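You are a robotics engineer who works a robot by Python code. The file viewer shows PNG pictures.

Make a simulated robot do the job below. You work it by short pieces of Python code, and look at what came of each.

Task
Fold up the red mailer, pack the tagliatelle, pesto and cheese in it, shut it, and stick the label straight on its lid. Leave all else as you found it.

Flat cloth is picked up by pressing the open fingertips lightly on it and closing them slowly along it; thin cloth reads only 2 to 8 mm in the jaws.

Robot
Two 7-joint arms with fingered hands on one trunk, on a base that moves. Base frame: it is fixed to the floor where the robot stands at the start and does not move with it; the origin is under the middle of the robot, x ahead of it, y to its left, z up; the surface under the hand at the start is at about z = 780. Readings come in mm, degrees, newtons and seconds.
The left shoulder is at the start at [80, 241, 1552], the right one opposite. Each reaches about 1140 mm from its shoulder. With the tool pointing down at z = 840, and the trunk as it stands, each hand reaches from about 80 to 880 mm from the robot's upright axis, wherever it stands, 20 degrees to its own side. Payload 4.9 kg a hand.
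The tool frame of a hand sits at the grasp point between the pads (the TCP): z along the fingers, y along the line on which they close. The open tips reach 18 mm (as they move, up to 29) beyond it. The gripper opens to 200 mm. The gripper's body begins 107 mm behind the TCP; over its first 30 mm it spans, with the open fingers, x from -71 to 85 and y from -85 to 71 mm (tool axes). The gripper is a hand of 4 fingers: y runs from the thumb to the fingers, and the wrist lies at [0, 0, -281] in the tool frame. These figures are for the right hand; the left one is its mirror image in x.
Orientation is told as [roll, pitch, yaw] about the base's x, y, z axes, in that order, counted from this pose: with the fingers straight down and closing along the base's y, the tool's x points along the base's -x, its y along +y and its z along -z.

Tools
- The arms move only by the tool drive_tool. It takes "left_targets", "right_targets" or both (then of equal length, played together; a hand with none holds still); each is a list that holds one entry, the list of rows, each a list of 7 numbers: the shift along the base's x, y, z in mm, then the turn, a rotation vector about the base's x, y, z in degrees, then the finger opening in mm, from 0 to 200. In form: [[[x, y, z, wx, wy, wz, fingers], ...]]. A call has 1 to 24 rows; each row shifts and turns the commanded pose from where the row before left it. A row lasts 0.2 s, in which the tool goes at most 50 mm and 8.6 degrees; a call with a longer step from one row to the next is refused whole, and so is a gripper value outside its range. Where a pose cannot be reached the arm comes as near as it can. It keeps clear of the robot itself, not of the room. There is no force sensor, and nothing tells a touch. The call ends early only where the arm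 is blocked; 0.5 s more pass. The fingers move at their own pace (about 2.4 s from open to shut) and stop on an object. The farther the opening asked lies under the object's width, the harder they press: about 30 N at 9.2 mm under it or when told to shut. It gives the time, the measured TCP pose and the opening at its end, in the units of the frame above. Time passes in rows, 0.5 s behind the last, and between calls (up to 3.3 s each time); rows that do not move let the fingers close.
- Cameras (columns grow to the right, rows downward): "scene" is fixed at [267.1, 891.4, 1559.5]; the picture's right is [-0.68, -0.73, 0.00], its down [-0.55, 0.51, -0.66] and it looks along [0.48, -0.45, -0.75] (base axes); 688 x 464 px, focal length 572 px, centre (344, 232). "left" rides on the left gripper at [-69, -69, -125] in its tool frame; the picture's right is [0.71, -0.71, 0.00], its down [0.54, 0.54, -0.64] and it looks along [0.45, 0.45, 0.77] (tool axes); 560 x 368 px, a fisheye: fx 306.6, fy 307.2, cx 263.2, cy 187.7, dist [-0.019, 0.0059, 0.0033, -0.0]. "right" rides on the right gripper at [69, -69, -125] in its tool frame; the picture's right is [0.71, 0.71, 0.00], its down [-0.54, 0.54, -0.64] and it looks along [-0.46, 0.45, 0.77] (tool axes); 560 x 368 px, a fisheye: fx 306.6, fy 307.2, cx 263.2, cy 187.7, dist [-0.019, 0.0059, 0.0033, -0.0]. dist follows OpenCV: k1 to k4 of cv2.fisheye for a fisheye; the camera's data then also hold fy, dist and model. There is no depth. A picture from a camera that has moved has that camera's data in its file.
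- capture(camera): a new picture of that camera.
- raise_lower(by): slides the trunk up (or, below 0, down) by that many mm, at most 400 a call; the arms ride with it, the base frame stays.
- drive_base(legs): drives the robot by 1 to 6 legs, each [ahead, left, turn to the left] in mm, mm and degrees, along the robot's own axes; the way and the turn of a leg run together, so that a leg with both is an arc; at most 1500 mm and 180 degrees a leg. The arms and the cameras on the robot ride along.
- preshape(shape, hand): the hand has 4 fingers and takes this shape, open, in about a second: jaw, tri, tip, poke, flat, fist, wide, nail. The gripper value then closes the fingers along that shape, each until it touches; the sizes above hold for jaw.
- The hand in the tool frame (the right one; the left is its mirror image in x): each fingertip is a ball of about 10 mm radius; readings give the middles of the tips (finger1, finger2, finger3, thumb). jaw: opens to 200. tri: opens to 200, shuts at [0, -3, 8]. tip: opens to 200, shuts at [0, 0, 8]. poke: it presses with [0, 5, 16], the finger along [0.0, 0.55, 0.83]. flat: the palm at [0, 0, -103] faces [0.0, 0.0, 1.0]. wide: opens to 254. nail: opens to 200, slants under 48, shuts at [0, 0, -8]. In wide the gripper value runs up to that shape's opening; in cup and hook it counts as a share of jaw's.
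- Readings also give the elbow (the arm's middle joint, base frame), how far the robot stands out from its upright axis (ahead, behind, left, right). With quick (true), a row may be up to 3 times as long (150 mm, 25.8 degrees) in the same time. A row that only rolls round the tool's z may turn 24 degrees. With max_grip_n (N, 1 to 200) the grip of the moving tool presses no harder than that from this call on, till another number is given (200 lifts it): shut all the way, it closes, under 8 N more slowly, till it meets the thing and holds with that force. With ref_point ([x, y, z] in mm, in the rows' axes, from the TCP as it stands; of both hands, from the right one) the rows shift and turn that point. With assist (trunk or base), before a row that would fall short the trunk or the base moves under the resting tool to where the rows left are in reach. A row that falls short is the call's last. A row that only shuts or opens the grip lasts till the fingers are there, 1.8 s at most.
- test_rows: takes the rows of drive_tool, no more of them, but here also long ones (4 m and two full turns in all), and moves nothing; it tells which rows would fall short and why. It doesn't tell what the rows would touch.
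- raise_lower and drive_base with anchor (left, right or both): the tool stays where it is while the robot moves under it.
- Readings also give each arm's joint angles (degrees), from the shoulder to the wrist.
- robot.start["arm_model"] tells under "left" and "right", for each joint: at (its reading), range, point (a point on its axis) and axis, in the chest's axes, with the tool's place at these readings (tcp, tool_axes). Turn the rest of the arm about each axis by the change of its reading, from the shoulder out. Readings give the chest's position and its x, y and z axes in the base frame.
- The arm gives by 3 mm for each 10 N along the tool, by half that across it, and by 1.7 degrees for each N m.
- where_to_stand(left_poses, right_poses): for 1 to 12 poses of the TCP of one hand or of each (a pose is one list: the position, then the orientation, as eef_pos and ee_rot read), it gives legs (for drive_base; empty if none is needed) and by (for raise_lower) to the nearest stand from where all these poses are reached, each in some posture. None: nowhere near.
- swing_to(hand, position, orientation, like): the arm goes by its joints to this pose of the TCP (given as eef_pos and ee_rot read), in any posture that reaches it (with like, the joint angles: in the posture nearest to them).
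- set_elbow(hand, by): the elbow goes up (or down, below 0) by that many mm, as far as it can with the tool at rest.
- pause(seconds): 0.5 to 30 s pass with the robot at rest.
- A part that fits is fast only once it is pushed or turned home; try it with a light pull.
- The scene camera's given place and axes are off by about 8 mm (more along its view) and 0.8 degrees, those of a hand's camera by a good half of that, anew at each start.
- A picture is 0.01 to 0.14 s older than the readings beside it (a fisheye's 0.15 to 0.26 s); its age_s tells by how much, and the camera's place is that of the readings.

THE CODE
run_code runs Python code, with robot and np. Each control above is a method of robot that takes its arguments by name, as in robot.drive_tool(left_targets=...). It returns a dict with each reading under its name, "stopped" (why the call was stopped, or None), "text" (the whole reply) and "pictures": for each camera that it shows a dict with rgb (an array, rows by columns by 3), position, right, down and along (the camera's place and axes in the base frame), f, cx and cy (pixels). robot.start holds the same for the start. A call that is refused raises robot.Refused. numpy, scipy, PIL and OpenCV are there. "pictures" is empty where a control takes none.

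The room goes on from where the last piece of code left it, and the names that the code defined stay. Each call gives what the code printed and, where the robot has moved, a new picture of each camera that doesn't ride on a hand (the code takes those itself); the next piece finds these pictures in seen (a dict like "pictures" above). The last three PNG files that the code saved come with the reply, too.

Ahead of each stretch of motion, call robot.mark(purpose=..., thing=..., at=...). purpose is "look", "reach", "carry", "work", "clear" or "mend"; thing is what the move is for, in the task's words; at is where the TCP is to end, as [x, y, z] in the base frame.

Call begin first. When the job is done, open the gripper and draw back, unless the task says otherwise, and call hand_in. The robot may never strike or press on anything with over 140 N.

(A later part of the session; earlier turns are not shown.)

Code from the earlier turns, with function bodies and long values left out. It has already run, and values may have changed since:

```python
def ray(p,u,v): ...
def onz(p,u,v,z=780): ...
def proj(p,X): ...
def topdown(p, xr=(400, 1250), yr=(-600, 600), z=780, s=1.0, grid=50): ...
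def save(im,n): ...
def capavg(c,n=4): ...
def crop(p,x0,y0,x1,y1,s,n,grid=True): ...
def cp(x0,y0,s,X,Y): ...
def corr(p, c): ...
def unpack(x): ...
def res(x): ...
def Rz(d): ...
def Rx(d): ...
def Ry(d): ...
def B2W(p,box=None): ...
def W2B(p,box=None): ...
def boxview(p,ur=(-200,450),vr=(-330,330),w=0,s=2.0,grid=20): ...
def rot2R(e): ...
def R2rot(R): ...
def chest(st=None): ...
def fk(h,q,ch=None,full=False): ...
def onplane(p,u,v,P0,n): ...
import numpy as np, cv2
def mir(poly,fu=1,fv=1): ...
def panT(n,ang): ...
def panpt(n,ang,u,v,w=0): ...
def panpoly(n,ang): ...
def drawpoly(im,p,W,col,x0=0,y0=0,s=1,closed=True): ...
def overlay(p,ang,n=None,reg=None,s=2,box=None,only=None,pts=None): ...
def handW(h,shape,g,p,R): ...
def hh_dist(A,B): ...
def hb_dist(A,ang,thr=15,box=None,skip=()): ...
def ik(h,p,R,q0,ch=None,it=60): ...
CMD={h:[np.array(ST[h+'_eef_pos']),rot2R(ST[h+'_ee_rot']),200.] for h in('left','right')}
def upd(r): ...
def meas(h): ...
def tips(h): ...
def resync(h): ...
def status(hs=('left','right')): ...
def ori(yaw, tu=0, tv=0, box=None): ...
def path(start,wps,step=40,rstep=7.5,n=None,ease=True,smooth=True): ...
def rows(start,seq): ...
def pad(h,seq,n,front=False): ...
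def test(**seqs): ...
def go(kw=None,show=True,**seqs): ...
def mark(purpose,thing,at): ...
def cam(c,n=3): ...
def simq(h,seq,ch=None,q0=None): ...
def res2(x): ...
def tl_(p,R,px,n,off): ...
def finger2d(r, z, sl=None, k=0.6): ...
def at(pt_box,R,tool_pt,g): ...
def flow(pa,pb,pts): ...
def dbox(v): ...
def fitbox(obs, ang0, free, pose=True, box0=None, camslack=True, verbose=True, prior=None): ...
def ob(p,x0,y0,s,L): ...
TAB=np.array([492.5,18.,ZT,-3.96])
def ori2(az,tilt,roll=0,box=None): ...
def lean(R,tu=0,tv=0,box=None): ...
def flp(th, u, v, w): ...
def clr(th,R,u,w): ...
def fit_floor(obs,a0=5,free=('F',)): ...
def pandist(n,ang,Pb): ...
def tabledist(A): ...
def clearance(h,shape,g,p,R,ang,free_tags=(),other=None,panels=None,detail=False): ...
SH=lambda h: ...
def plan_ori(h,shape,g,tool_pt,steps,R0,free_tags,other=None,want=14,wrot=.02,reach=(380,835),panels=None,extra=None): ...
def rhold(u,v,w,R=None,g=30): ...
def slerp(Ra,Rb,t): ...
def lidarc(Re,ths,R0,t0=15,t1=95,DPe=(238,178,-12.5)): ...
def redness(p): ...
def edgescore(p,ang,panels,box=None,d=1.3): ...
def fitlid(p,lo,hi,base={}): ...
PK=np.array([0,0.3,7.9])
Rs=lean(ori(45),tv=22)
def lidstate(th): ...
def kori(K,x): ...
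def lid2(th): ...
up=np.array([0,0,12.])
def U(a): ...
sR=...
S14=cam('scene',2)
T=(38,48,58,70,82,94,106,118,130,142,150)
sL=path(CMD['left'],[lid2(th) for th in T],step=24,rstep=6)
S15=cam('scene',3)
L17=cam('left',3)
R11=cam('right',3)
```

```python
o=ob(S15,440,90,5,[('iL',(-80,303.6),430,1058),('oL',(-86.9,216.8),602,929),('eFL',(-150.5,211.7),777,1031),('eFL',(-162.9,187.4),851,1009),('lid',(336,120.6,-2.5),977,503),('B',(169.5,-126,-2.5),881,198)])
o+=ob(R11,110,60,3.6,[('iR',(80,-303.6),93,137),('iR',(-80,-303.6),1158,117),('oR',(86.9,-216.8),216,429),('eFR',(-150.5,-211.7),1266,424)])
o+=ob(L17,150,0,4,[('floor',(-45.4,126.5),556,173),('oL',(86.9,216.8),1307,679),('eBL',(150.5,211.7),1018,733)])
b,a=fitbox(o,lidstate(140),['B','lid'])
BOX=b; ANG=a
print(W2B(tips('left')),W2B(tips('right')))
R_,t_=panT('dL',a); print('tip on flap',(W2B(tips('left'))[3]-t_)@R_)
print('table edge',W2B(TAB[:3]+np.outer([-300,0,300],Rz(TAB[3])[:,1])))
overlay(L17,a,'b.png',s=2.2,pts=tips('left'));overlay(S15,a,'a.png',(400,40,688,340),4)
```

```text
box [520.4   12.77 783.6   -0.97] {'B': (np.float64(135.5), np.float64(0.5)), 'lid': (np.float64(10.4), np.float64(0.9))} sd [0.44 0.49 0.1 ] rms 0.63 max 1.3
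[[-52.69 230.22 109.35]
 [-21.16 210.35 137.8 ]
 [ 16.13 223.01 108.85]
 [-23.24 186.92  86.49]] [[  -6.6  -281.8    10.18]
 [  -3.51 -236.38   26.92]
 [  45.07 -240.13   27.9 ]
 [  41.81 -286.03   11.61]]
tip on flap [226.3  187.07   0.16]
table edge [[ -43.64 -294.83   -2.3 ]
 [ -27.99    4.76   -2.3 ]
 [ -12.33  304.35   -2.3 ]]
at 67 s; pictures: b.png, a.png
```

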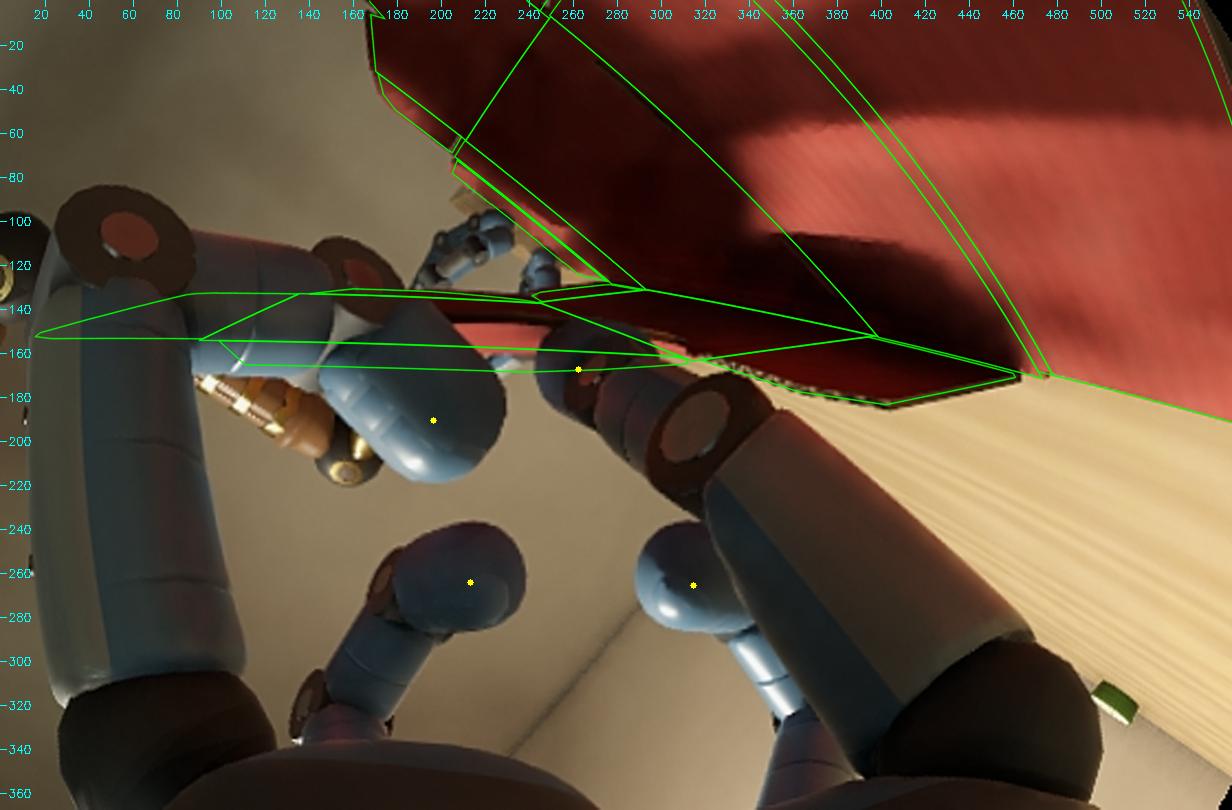

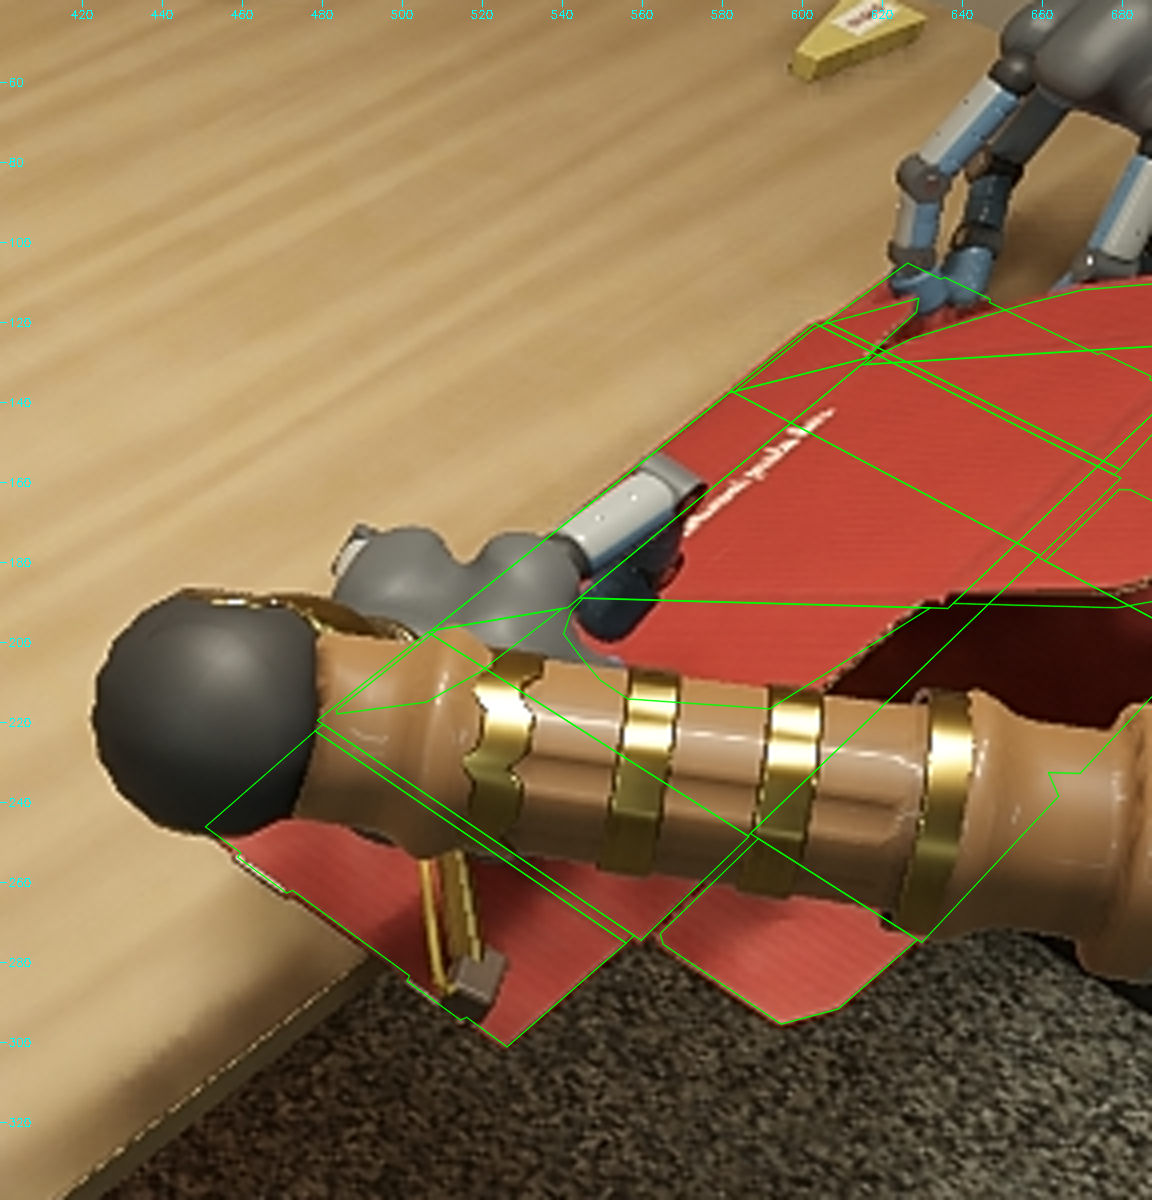

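```python
resync('left')
def st3(th,l=10,d=5): return {'B':th,'lid':l,'dL':d}
R1_=CMD['left'][1]; R2_=lean(ori2(-100,42),tu=-8); R3_=lean(ori2(-115,22),tu=-14)
w=[at(panpt('dL',st3(135.5,10,12),215,160,-12.5),slerp(R1_,R2_,.6),PK,0),at(panpt('lid',st3(136,10),198,128,-12.5),R2_,PK,0),at(panpt('lid',st3(139,10),186,105,-12.5),R3_,PK,0),at(panpt('lid',st3(145,10),184,100,-12.5),R3_,PK,0),at(panpt('lid',st3(151,10),184,100,-12.5),R3_,PK,0)]
for a,s_ in zip(w,[st3(135.5,10,12),st3(136),st3(139),st3(145),st3(151)]): print(W2B(a[0]+a[1]@PK).round(0),clearance('left','poke',0,a[0],a[1],s_,(37,),detail=15))
s=path(CMD['left'],w,step=12,rstep=6); print(len(s)); r=test(left=s)
```

```text
[ -9. 162.  88.] {'dL': (3.5, 1)}
[  9. 128.  84.] {'lid': (10.3, 32), 'dL': (6.0, 1)}
[ 15. 105.  74.] {'B': (14.4, 32), 'lid': (7.6, 32), 'dL': (11.0, 32)}
[ 10. 100.  65.] {'B': (12.6, 32), 'lid': (7.6, 32), 'dL': (14.0, 32)}
[  3. 100.  57.] {'B': (12.1, 32), 'lid': (7.5, 32), 'dL': (13.9, 32)}
13
every row is in reach
left fingertips at the last pose, as now bent (base frame): [[514.0, 143.0, 889.0], [533.0, 100.0, 897.0], [574.0, 114.0, 874.0], [526.0, 113.0, 842.0]]
at 67 s; pictures: scene
```

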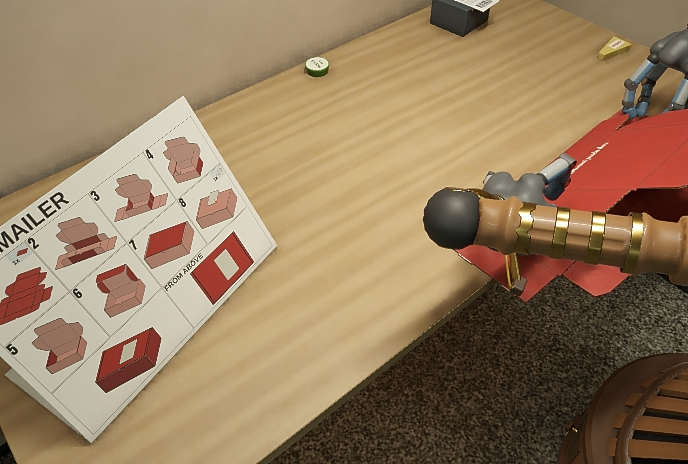

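```python
s=path(CMD['left'],w[:3]+[at(panpt('lid',st3(143,10),184,100,-12.5),R3_,PK,0)],step=12,rstep=6)
mark('work','red mailer: back crease, fold it right over',s[-1][0])
go(left=s)
S16=cam('scene',3); L18=cam('left',3); R12=cam('right',3)
overlay(L18,st3(143),'b.png',s=2.2,pts=tips('left'));overlay(S16,st3(143),'a.png',(400,40,688,340),4);overlay(R12,st3(143),'c.png',(110,60,480,330),3.4)
```

```text
["left joints allow a turn about the tool's z of: [70.0, -280.0]"]
t 70.4 stopped None base [-1.0, -3.8, -0.0] chest [3.7, 1.1, 1551.9]
left p [538.6 115.1 862.1] box [ 16.5 102.6  78.5] err [ 1.4 -0.3  3.9] rerr [ 0.1 -0.2 -0.1] g 0.0 
   q [-7.2, 14.4, 5.0, 78.2, 21.0, -113.9, -106.0] elbow [232.0, 224.3, 1128.0] 
   tips [[-34.6, 0.7, -39.0], [-1.0, 33.4, -38.8], [34.6, -0.1, -38.9], [0.8, 1.9, 6.4]]
right p [ 535.  -252.3  810.6] box [  19.1 -264.8   27. ] err [-0.1 -3.1  5.8] rerr [-1.1 -0.5 -0.3] g 48.6 
   q [27.2, 0.2, -13.0, 91.3, 20.9, -94.4, -143.7] elbow [122.2, -254.7, 1104.9] 
   tips [[35.2, -0.1, 8.1], [-0.8, 34.7, 9.0], [-34.8, -0.2, 8.1], [-0.7, -34.3, 7.3]]
at 71 s; pictures: scene, b.png, a.png, c.png
```

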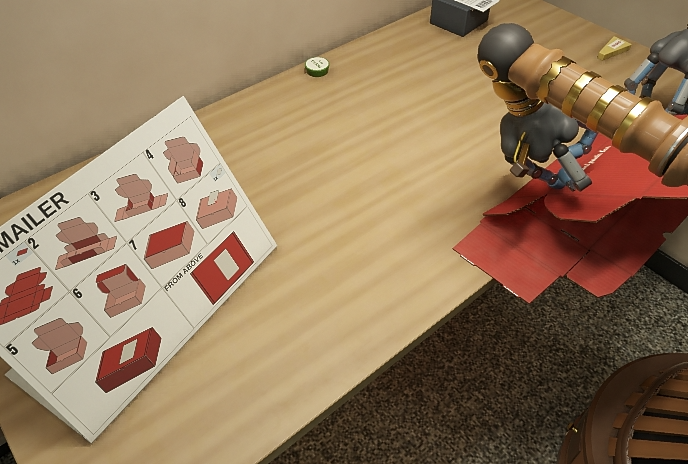

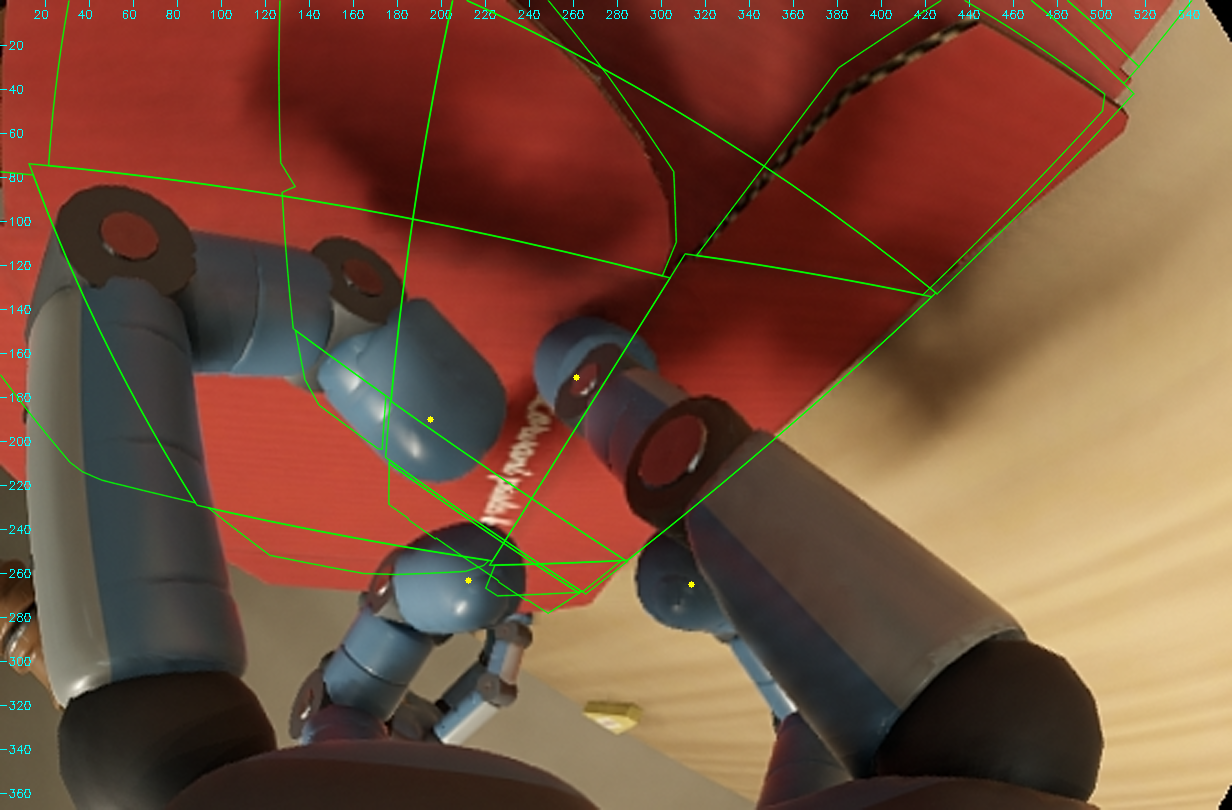

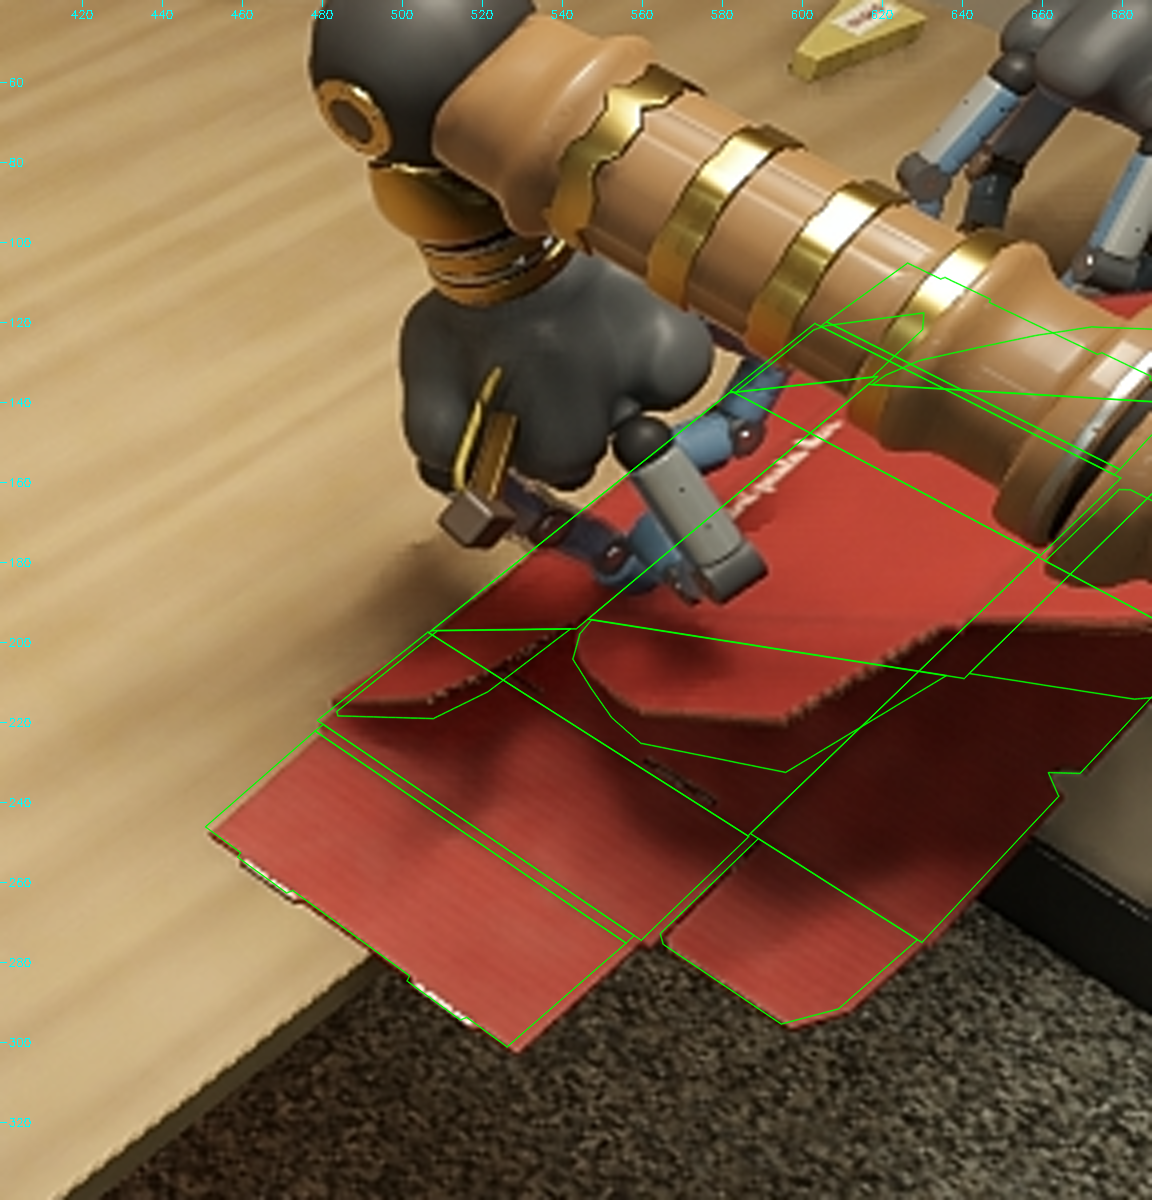

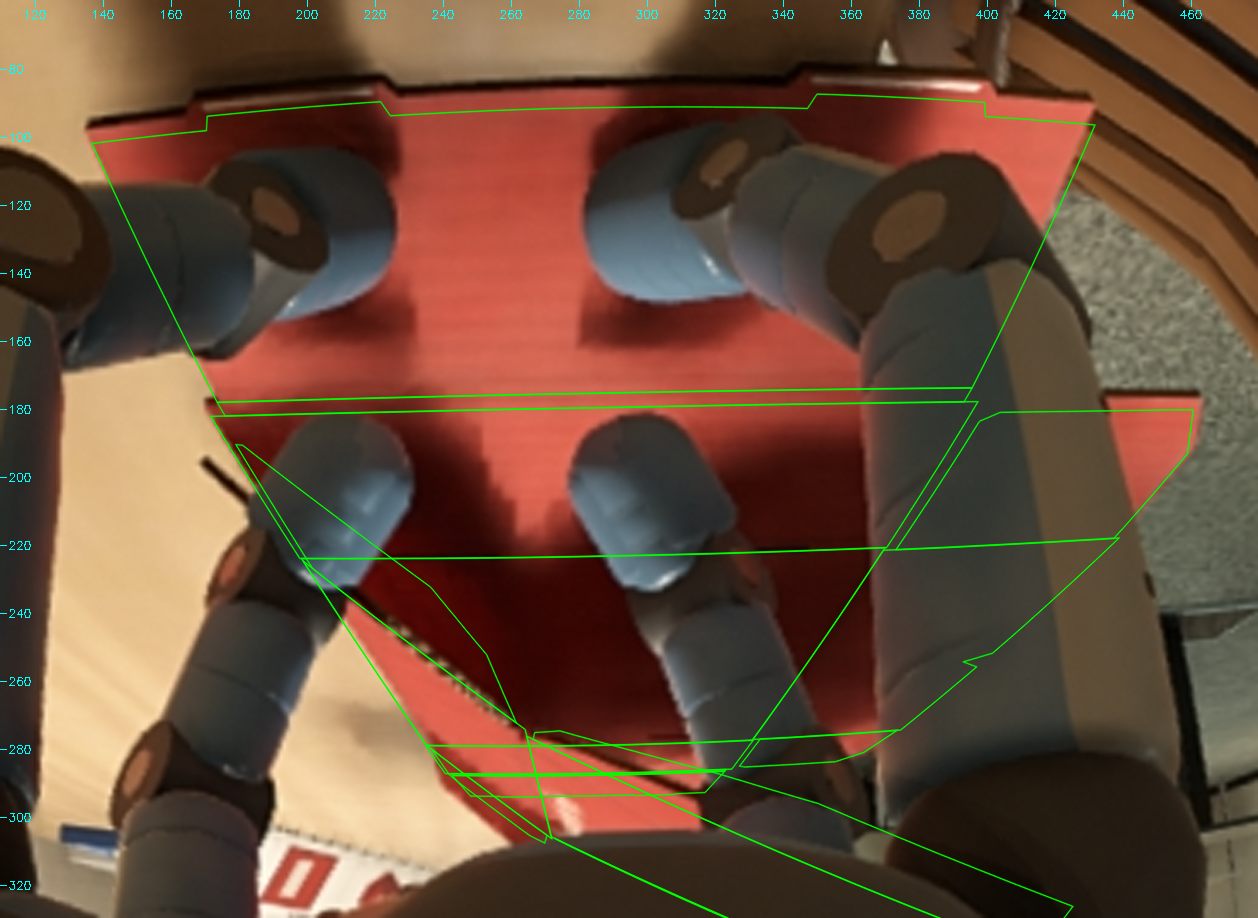

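```python
crop(S16,440,90,688,320,5,'a.png')
o=ob(S16,400,40,4,[('iL',(-80,303.6),516,1051),('iL',(80,303.6),208,832),('oL',(-86.9,216.8),649,948),('eFL',(-150.5,211.7),789,1027),('eFL',(-162.9,187.4),846,1010),('F',(-168,130.3),929,943),('lid',(336,120.6,-2.5),962,629),('dL',(304.2,195.6,-2.5),787,720),('dL',(241.5,195.6,-2.5),642,712)])
o+=ob(R12,110,60,3.4,[('iR',(80,-303.6),88,130),('iR',(-80,-303.6),1094,102),('oR',(86.9,-216.8),207,405),('eFR',(-150.5,-211.7),1202,398)])
o+=ob(L18,0,0,2.2,[('B',(169,126,-2.5),682,262)])
b,a=fitbox(o,st3(140,5),['B','lid','dL']); BOX=b
R_,t_=panT('lid',a); print('tip on lid',(W2B(tips('left'))[3]-t_)@R_)
def st4(th): return {'B':th,'lid':np.interp(th,[60,100,138],[1,4,6]),'dL':np.interp(th,[60,100,138],[3,6,8])}
KO2={140:CMD['left'][1],134:lean(ori2(-100,42),tu=-8),126:ori2(-90,66),112:ori2(-80,84),75:ori2(-76,86,-5),55:ori2(-68,78,-8)}
def lid3(th):
    u=np.interp(th,[110,126,134,140],[248,228,203,186]); v=np.interp(th,[110,126,134,140],[178,165,135,104])
    return at(panpt('dL' if v>121 else 'lid',st4(th),u,v,-12.5),kori(KO2,th),PK,0)
for th in (137,134,130,126,120,112,104,96,88,80,72,64):
    a_=lid3(th); print(th,round(np.linalg.norm(a_[0]-281*a_[1][:,2]-SH('left'))),clearance('left','poke',0,a_[0],a_[1],st4(th),(31,32,37),detail=15))
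```

```text
box [519.16  12.07 783.6   -0.5 ] {'B': (np.float64(143.9), np.float64(0.9)), 'lid': (np.float64(2.0), np.float64(1.4)), 'dL': (np.float64(-0.0), np.float64(0.8))} sd [0.45 0.45 0.11] rms 0.71 max 2.1
tip on lid [185.11  99.12 -18.96]
137 712 {'dL': (11.7, 1)}
134 706 {'dL': (0.6, 1)}
130 711 {'dL': (-8.6, 1)}
126 727 {'dL': (0.4, 2)}
120 741 {'dL': (6.7, 7)}
112 761 {}
104 765 {}
96 775 {'dL': (11.9, 11)}
88 788 {'dL': (6.9, 11)}
80 803 {'dL': (7.5, 11)}
72 813 {'dL': (12.4, 11)}
64 812 {'dL': (15.0, 17)}
at 71 s; pictures: a.png
```

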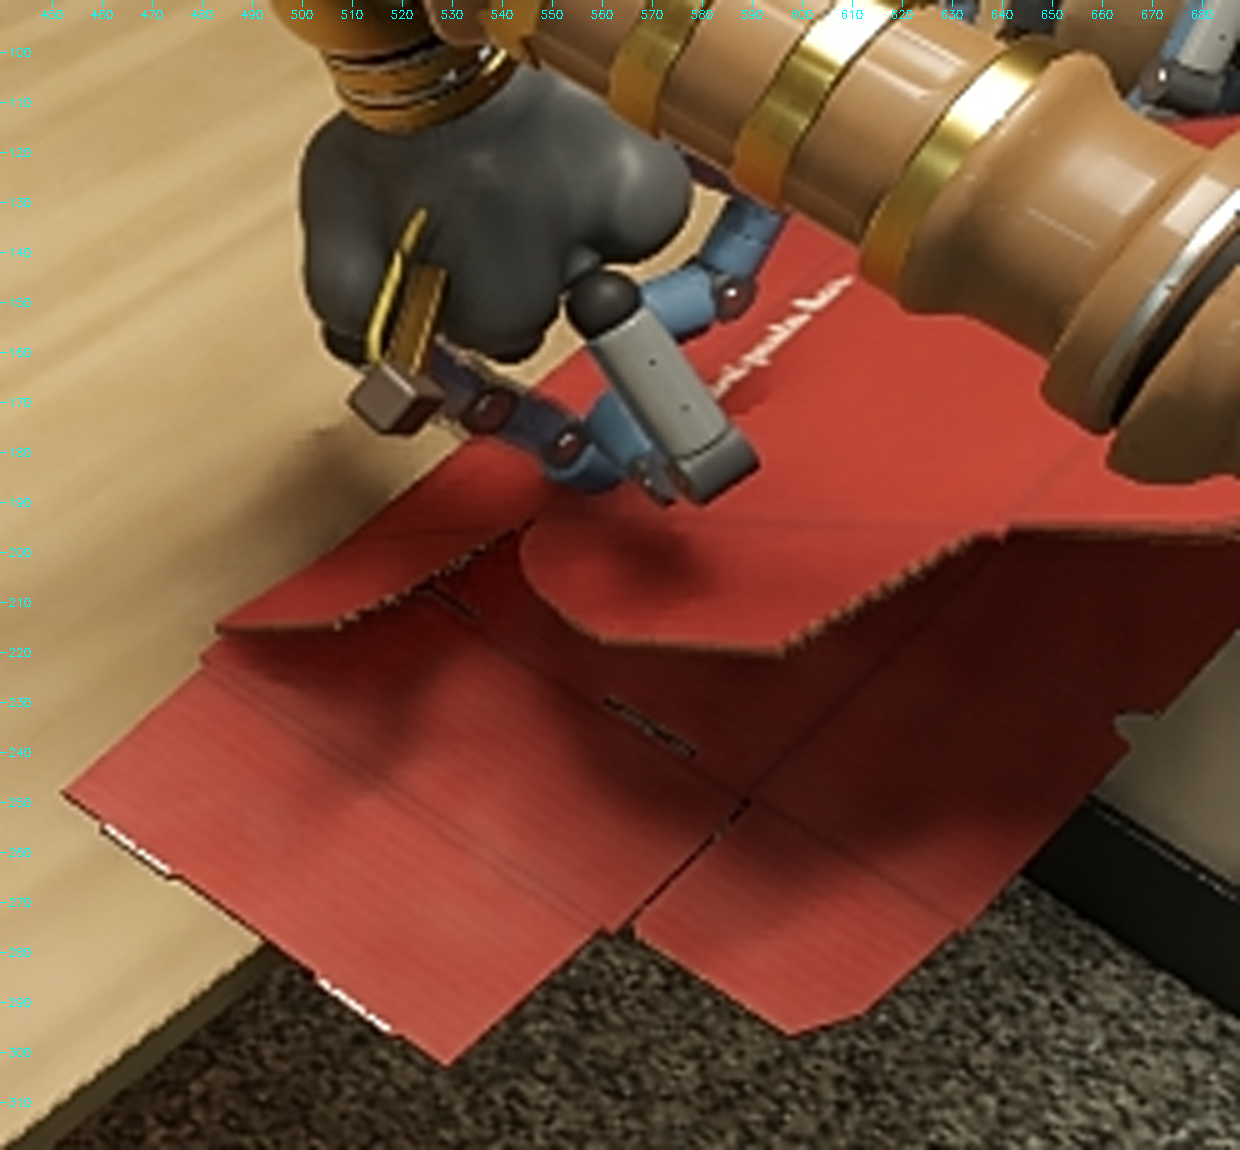

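```python
def st4(th): return {'B':th,'lid':np.interp(th,[60,100,138],[1,4,5]),'dL':np.interp(th,[60,100,138],[3,6,8])}
w=[at(panpt('lid',st4(140),200,128,-15),lean(ori2(-100,40),tu=-12),PK,0),at(panpt('dL',st4(138),222,160,-14),lean(ori2(-97,52),tu=-6),PK,0),at(panpt('dL',st4(134),245,177,-13),ori2(-92,64),PK,0)]
KO2={134:ori2(-92,64),115:ori2(-80,85),75:ori2(-77,86,-5),55:ori2(-68,78,-8)}
def lid3(th): return at(panpt('dL',st4(th),248,179,-12.5),kori(KO2,th),PK,0)
T=(126,116,106,96,88)
w+=[lid3(t) for t in T]
for a_,th in zip(w,(140,138,134)+T): print(th,clearance('left','poke',0,a_[0],a_[1],st4(th),(31,32,37),detail=15))
s=path(CMD['left'],w,step=20,rstep=6.5); print(len(s)); r=test(left=s)
if 'every row is in reach' in r['text']:
    mark('work','red mailer: let the back wall rise',s[-1][0])
    go(left=s)
    S17=cam('scene',2); x,sc=fitlid(S17,80,110); print(x,sc)
    L19=cam('left',2)
    overlay(L19,{'B':x[0],'lid':x[1]},'b.png',s=2,pts=tips('left'));overlay(S17,{'B':x[0],'lid':x[1]},'a.png',(370,0,688,320),3.5)
```

```text
140 {'dL': (14.4, 1)}
138 {'dL': (-0.4, 1)}
134 {'dL': (11.9, 2)}
126 {}
116 {}
106 {}
96 {'dL': (12.9, 11)}
88 {'dL': (8.2, 11)}
17
every row is in reach
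left fingertips at the last pose, as now bent (base frame): [[573.0, 230.0, 948.0], [605.0, 234.0, 984.0], [640.0, 244.0, 952.0], [616.0, 191.0, 947.0]]
["left joints allow a turn about the tool's z of: [60.0, -280.0]"]
t 75.1 stopped None base [-1.0, -3.8, -0.0] chest [3.8, 1.7, 1551.8]
left p [614.3 197.9 946.9] box [ 93.5 186.7 163.3] err [ 0.5 -1.   0.9] rerr [ 0.3 -0.1  0. ] g 0.0 
   q [7.7, 14.4, 25.6, 60.4, 73.3, -107.0, -112.4] elbow [222.1, 279.9, 1128.9] 
   tips [[-34.9, -0.4, -39.1], [-1.0, 33.4, -38.8], [34.6, -0.1, -38.9], [0.3, -1.6, 8.0]]
right p [ 534.9 -252.   810.3] box [  18.  -263.9   26.7] err [-0.2 -2.8  5.5] rerr [-1.1 -0.3 -0.2] g 50.1 
   q [27.2, 0.3, -13.1, 91.2, 20.9, -94.4, -143.7] elbow [122.2, -254.7, 1104.9] 
   tips [[35.2, -0.1, 8.1], [-0.8, 34.7, 9.0], [-34.8, -0.2, 8.1], [-0.7, -34.3, 7.3]]
[89.2  2.9] 118
at 75 s; pictures: scene, b.png, a.png
```

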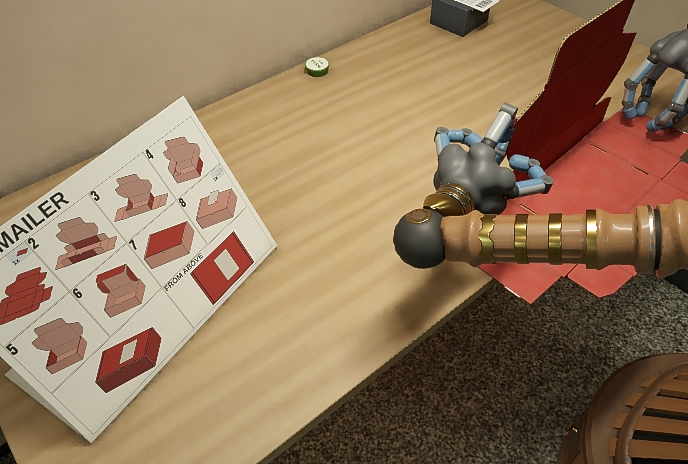

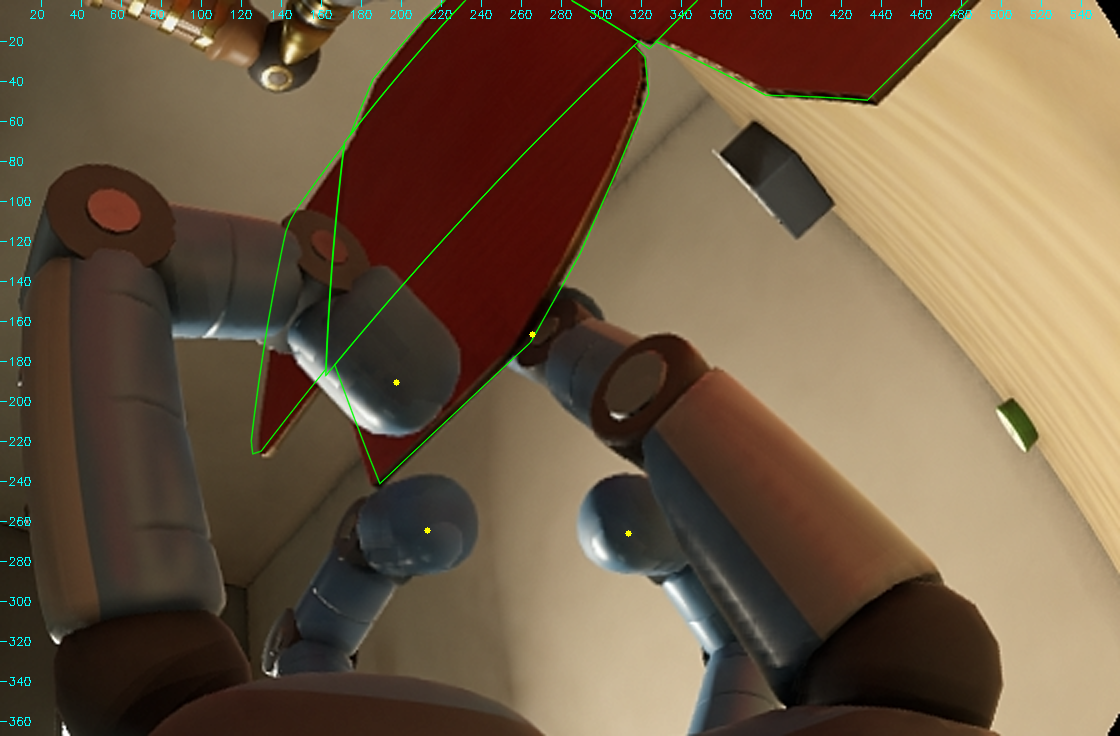

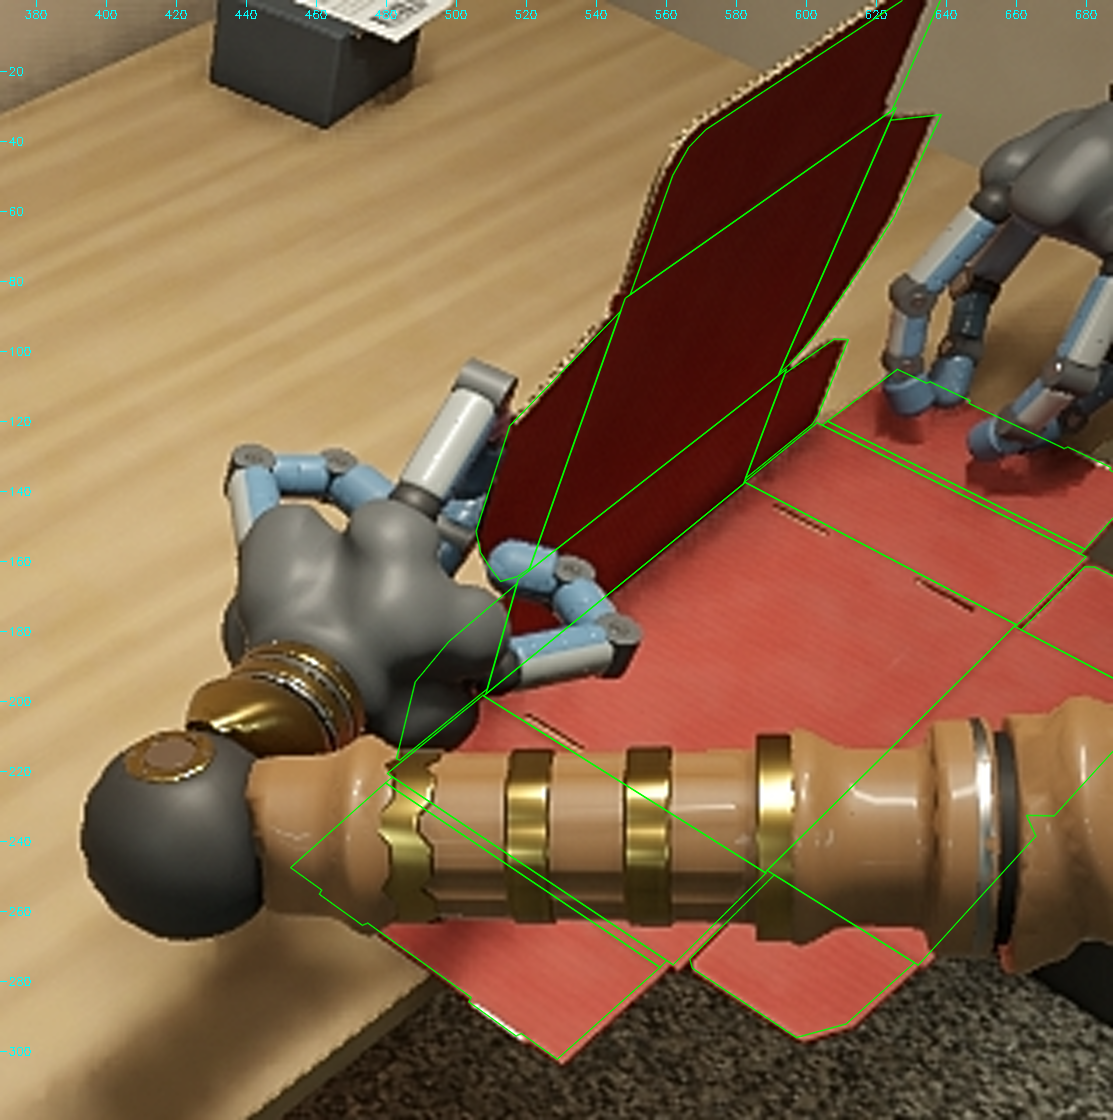

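```python
KO2[38]=ori2(-56,68,-5)
def lid3(th):
    f=np.clip((th-38)/35,0,1); dp=np.array([232,176,-12.5])*(1-f)+f*np.array([248,180,-12.5])
    return at(panpt('dL',st4(th),*dp),kori(KO2,th),PK,0)
for th in (72,61,51,41,31):
    go(left=path(CMD['left'],[lid3(th)],step=15,rstep=6,ease=False),show=False)
    S18=cam('scene',2); x,sc=fitlid(S18,th-5,th+25); print(th,x,sc)
    if x[0]+.5*x[1]>th+5: break
L19=cam('left',2); status()
overlay(L19,{'B':x[0],'lid':x[1]},'b.png',s=2,pts=tips('left'));overlay(S18,{'B':x[0],'lid':x[1]},'a.png',(370,0,688,320),3.5)
```

```text
["left joints allow a turn about the tool's z of: [50.0, -290.0]"]
72 [70.5  3.6] 226
["left joints allow a turn about the tool's z of: [50.0, -290.0]"]
61 [65.3  3.1] 236
t 77.5 stopped None base [-1.0, -3.8, -0.0] chest [3.2, 1.7, 1551.8]
left p [688.9 196.9 919.7] box [168.1 186.3 136.1] err [ 1.7 -0.3  1.9] rerr [-0.1  0.1  0. ] g 0.0 
   q [7.9, 20.1, 25.0, 52.0, 68.6, -95.9, -117.9] elbow [265.7, 284.3, 1140.7] 
   tips [[-34.9, -0.4, -39.1], [-1.0, 33.4, -38.8], [34.6, -0.1, -38.9], [-0.1, -0.4, 8.4]]
right p [ 534.9 -252.2  810.6] box [  18.  -264.1   27. ] err [-0.2 -3.   5.8] rerr [-1.1 -0.4 -0.1] g 48.5 
   q [27.2, 0.3, -13.0, 91.3, 20.9, -94.4, -143.7] elbow [122.2, -254.7, 1104.9] 
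   tips [[35.2, -0.1, 8.1], [-0.8, 34.7, 9.0], [-34.8, -0.2, 8.1], [-0.7, -34.3, 7.3]]
at 78 s; pictures: scene, b.png, a.png
```

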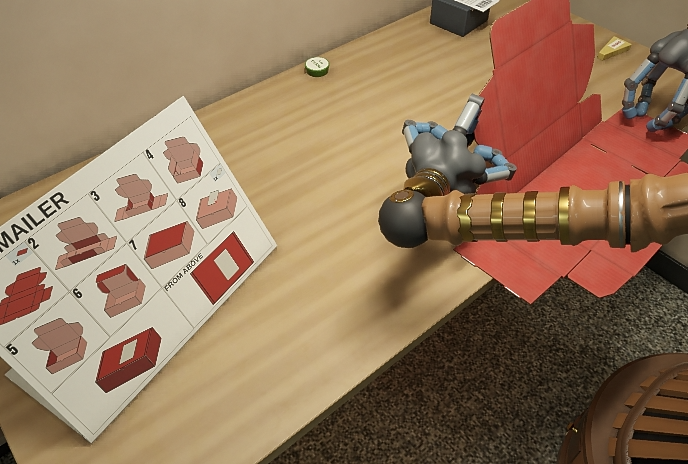

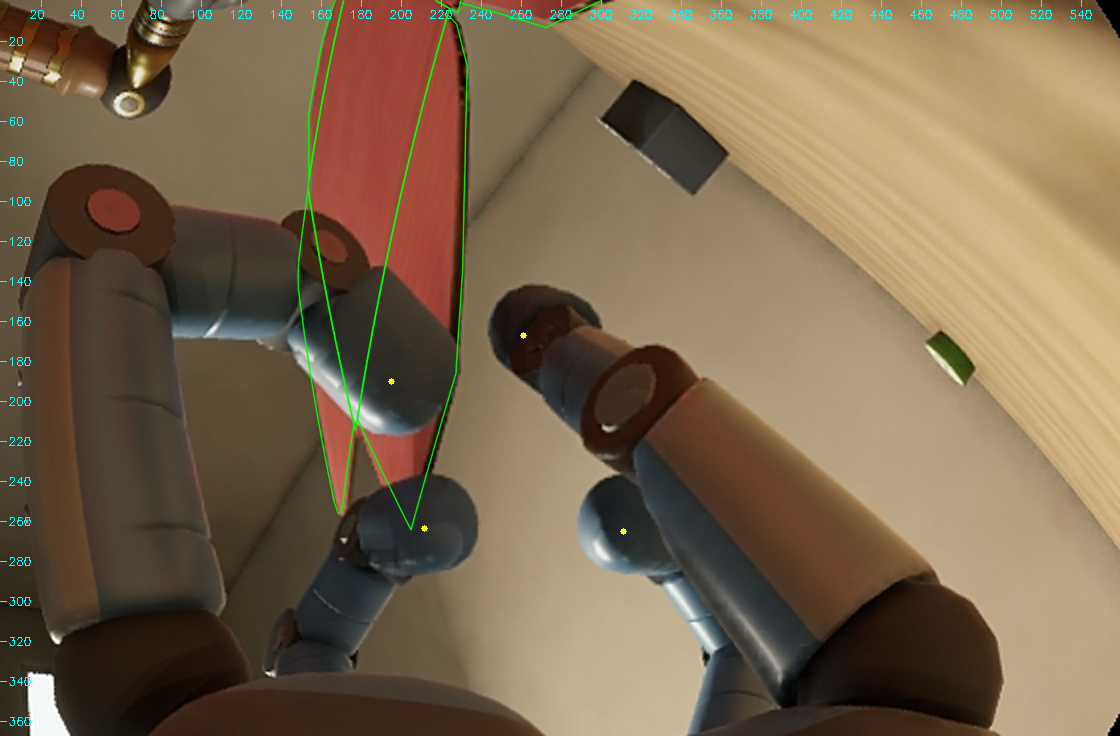

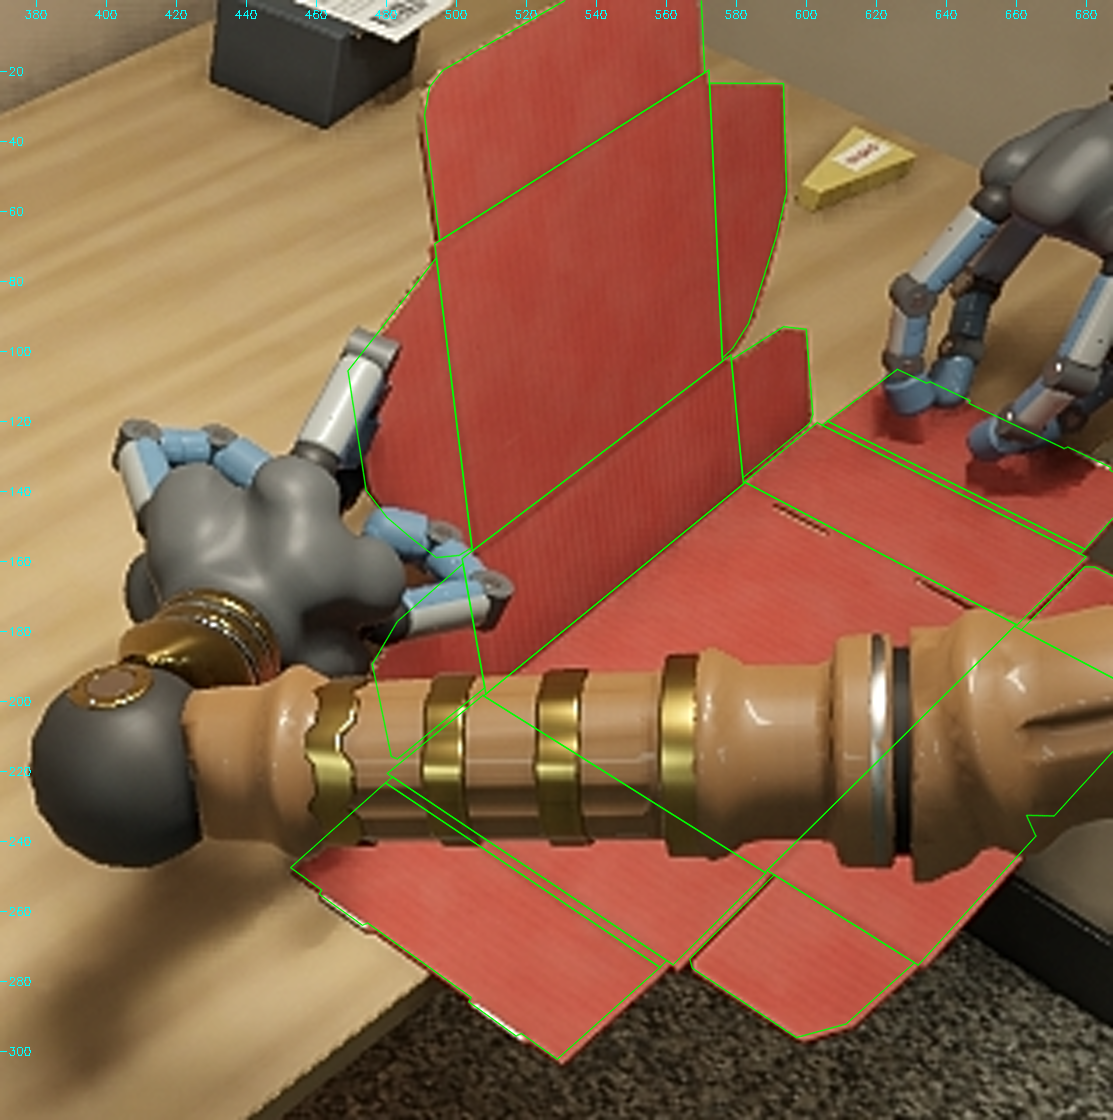

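```python
resync('left')
def earB(e,B0=66): 
    dB=np.interp(e,[0,10,30,60,90,120,140,150],[0,4,6,4,0,-8,-14,-17]); return {'B':B0+dB,'lid':2,'eBL':e}
KE={0:ori2(-78,58),45:ori2(-75,55),90:ori2(-55,55),120:ori2(-38,55),150:ori2(-25,55)}
def ear1(e): return at(panpt('eBL',earB(e),123,190,-12.5),kori(KE,e),PK,0)
RH=handW('right','jaw',50,*meas('right'))
for e in (0,15,30,50,70,90,110,130,145):
    a=ear1(e); print(e,W2B(a[0]+a[1]@PK).round(0),round(np.linalg.norm(a[0]-281*a[1][:,2]-SH('left'))),clearance('left','poke',0,a[0],a[1],earB(e),(32,37),RH,detail=15))
pre=[at([175,205,110],ori2(-74,74),PK,0),at([150,212,55],ori2(-77,62),PK,0),at([128,196,28],KE[0],PK,0)]
s0=path(CMD['left'],pre,step=25)
for a in s0: print(W2B(a[0]+a[1]@PK).round(0),clearance('left','poke',0,a[0],a[1],earB(0),(),detail=12))
```

```text
0 [112. 190.  29.] 801 {'eBL': (-4.6, 31)}
15 [ 95. 191.  36.] 779 {'eBL': (1.1, 31)}
30 [ 79. 188.  41.] 758 {'eBL': (6.8, 31)}
50 [ 62. 178.  47.] 728 {'eBL': (11.7, 17)}
70 [ 51. 162.  53.] 690 {}
90 [ 46. 142.  58.] 659 {}
110 [ 51. 121.  62.] 633 {}
130 [ 63. 101.  61.] 624 {}
145 [75. 88. 57.] 628 {}
[173. 190. 128.] {'dL': (8.4, 11)}
[175. 204. 112.] {}
[170. 209.  92.] {}
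[159. 211.  69.] {}
[147. 211.  50.] {}
[134. 202.  34.] {'dL': (10.8, 11)}
[128. 196.  28.] {'eBL': (10.1, 32), 'dL': (10.4, 11)}
at 78 s; pictures: none, as the robot has not moved
```

```python
s1=path(s0[-1],[ear1(e) for e in (10,30,50,70,90,110,130,145)],step=20,rstep=7); print(len(s0),len(s1)); r=test(left=s0+s1)
if 'every row is in reach' in r['text']:
    mark('work','red mailer: left rear ear',s1[-1][0])
    go(left=s0+s1)
    S19=cam('scene',3); L20=cam('left',3); R13=cam('right',2)
    x,sc=fitlid(S19,35,75); print(x,sc); a={'B':x[0],'lid':x[1],'eBL':145}
    overlay(L20,a,'b.png',s=2.2,pts=tips('left'));overlay(S19,a,'a.png',(370,0,688,320),3.5)
```

```text
7 12
every row is in reach
left fingertips at the last pose, as now bent (base frame): [[544.0, 87.0, 866.0], [577.0, 109.0, 894.0], [576.0, 148.0, 866.0], [594.0, 100.0, 839.0]]
["left joints allow a turn about the tool's z of: [250.0, -50.0]"]
t 82.5 stopped None base [-1.0, -3.8, -0.0] chest [1.4, 0.7, 1552.0]
left p [588.6 103.5 843.7] box [68.6 92.  60.1] err [-0.5  1.  -1.1] rerr [0.2 0.2 0.1] g 0.0 
   q [3.6, -17.6, -6.4, 98.4, 35.1, -34.5, -46.8] elbow [-15.4, 227.3, 1111.0] 
   tips [[-34.9, -0.4, -39.1], [-1.0, 33.4, -38.8], [34.6, -0.1, -38.9], [-0.4, -2.3, 9.2]]
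right p [ 534.8 -252.3  810.4] box [  17.9 -264.2   26.8] err [-0.3 -3.1  5.6] rerr [-1.  -0.5 -0.1] g 48.8 
   q [27.2, 0.4, -13.1, 91.0, 21.0, -94.3, -143.8] elbow [123.7, -250.1, 1105.4] 
   tips [[34.5, 0.6, 8.2], [-0.8, 34.7, 9.0], [-34.8, -0.2, 8.1], [-0.7, -34.3, 7.3]]
[50.8  1.3] 241
at 83 s; pictures: scene, b.png, a.png
```

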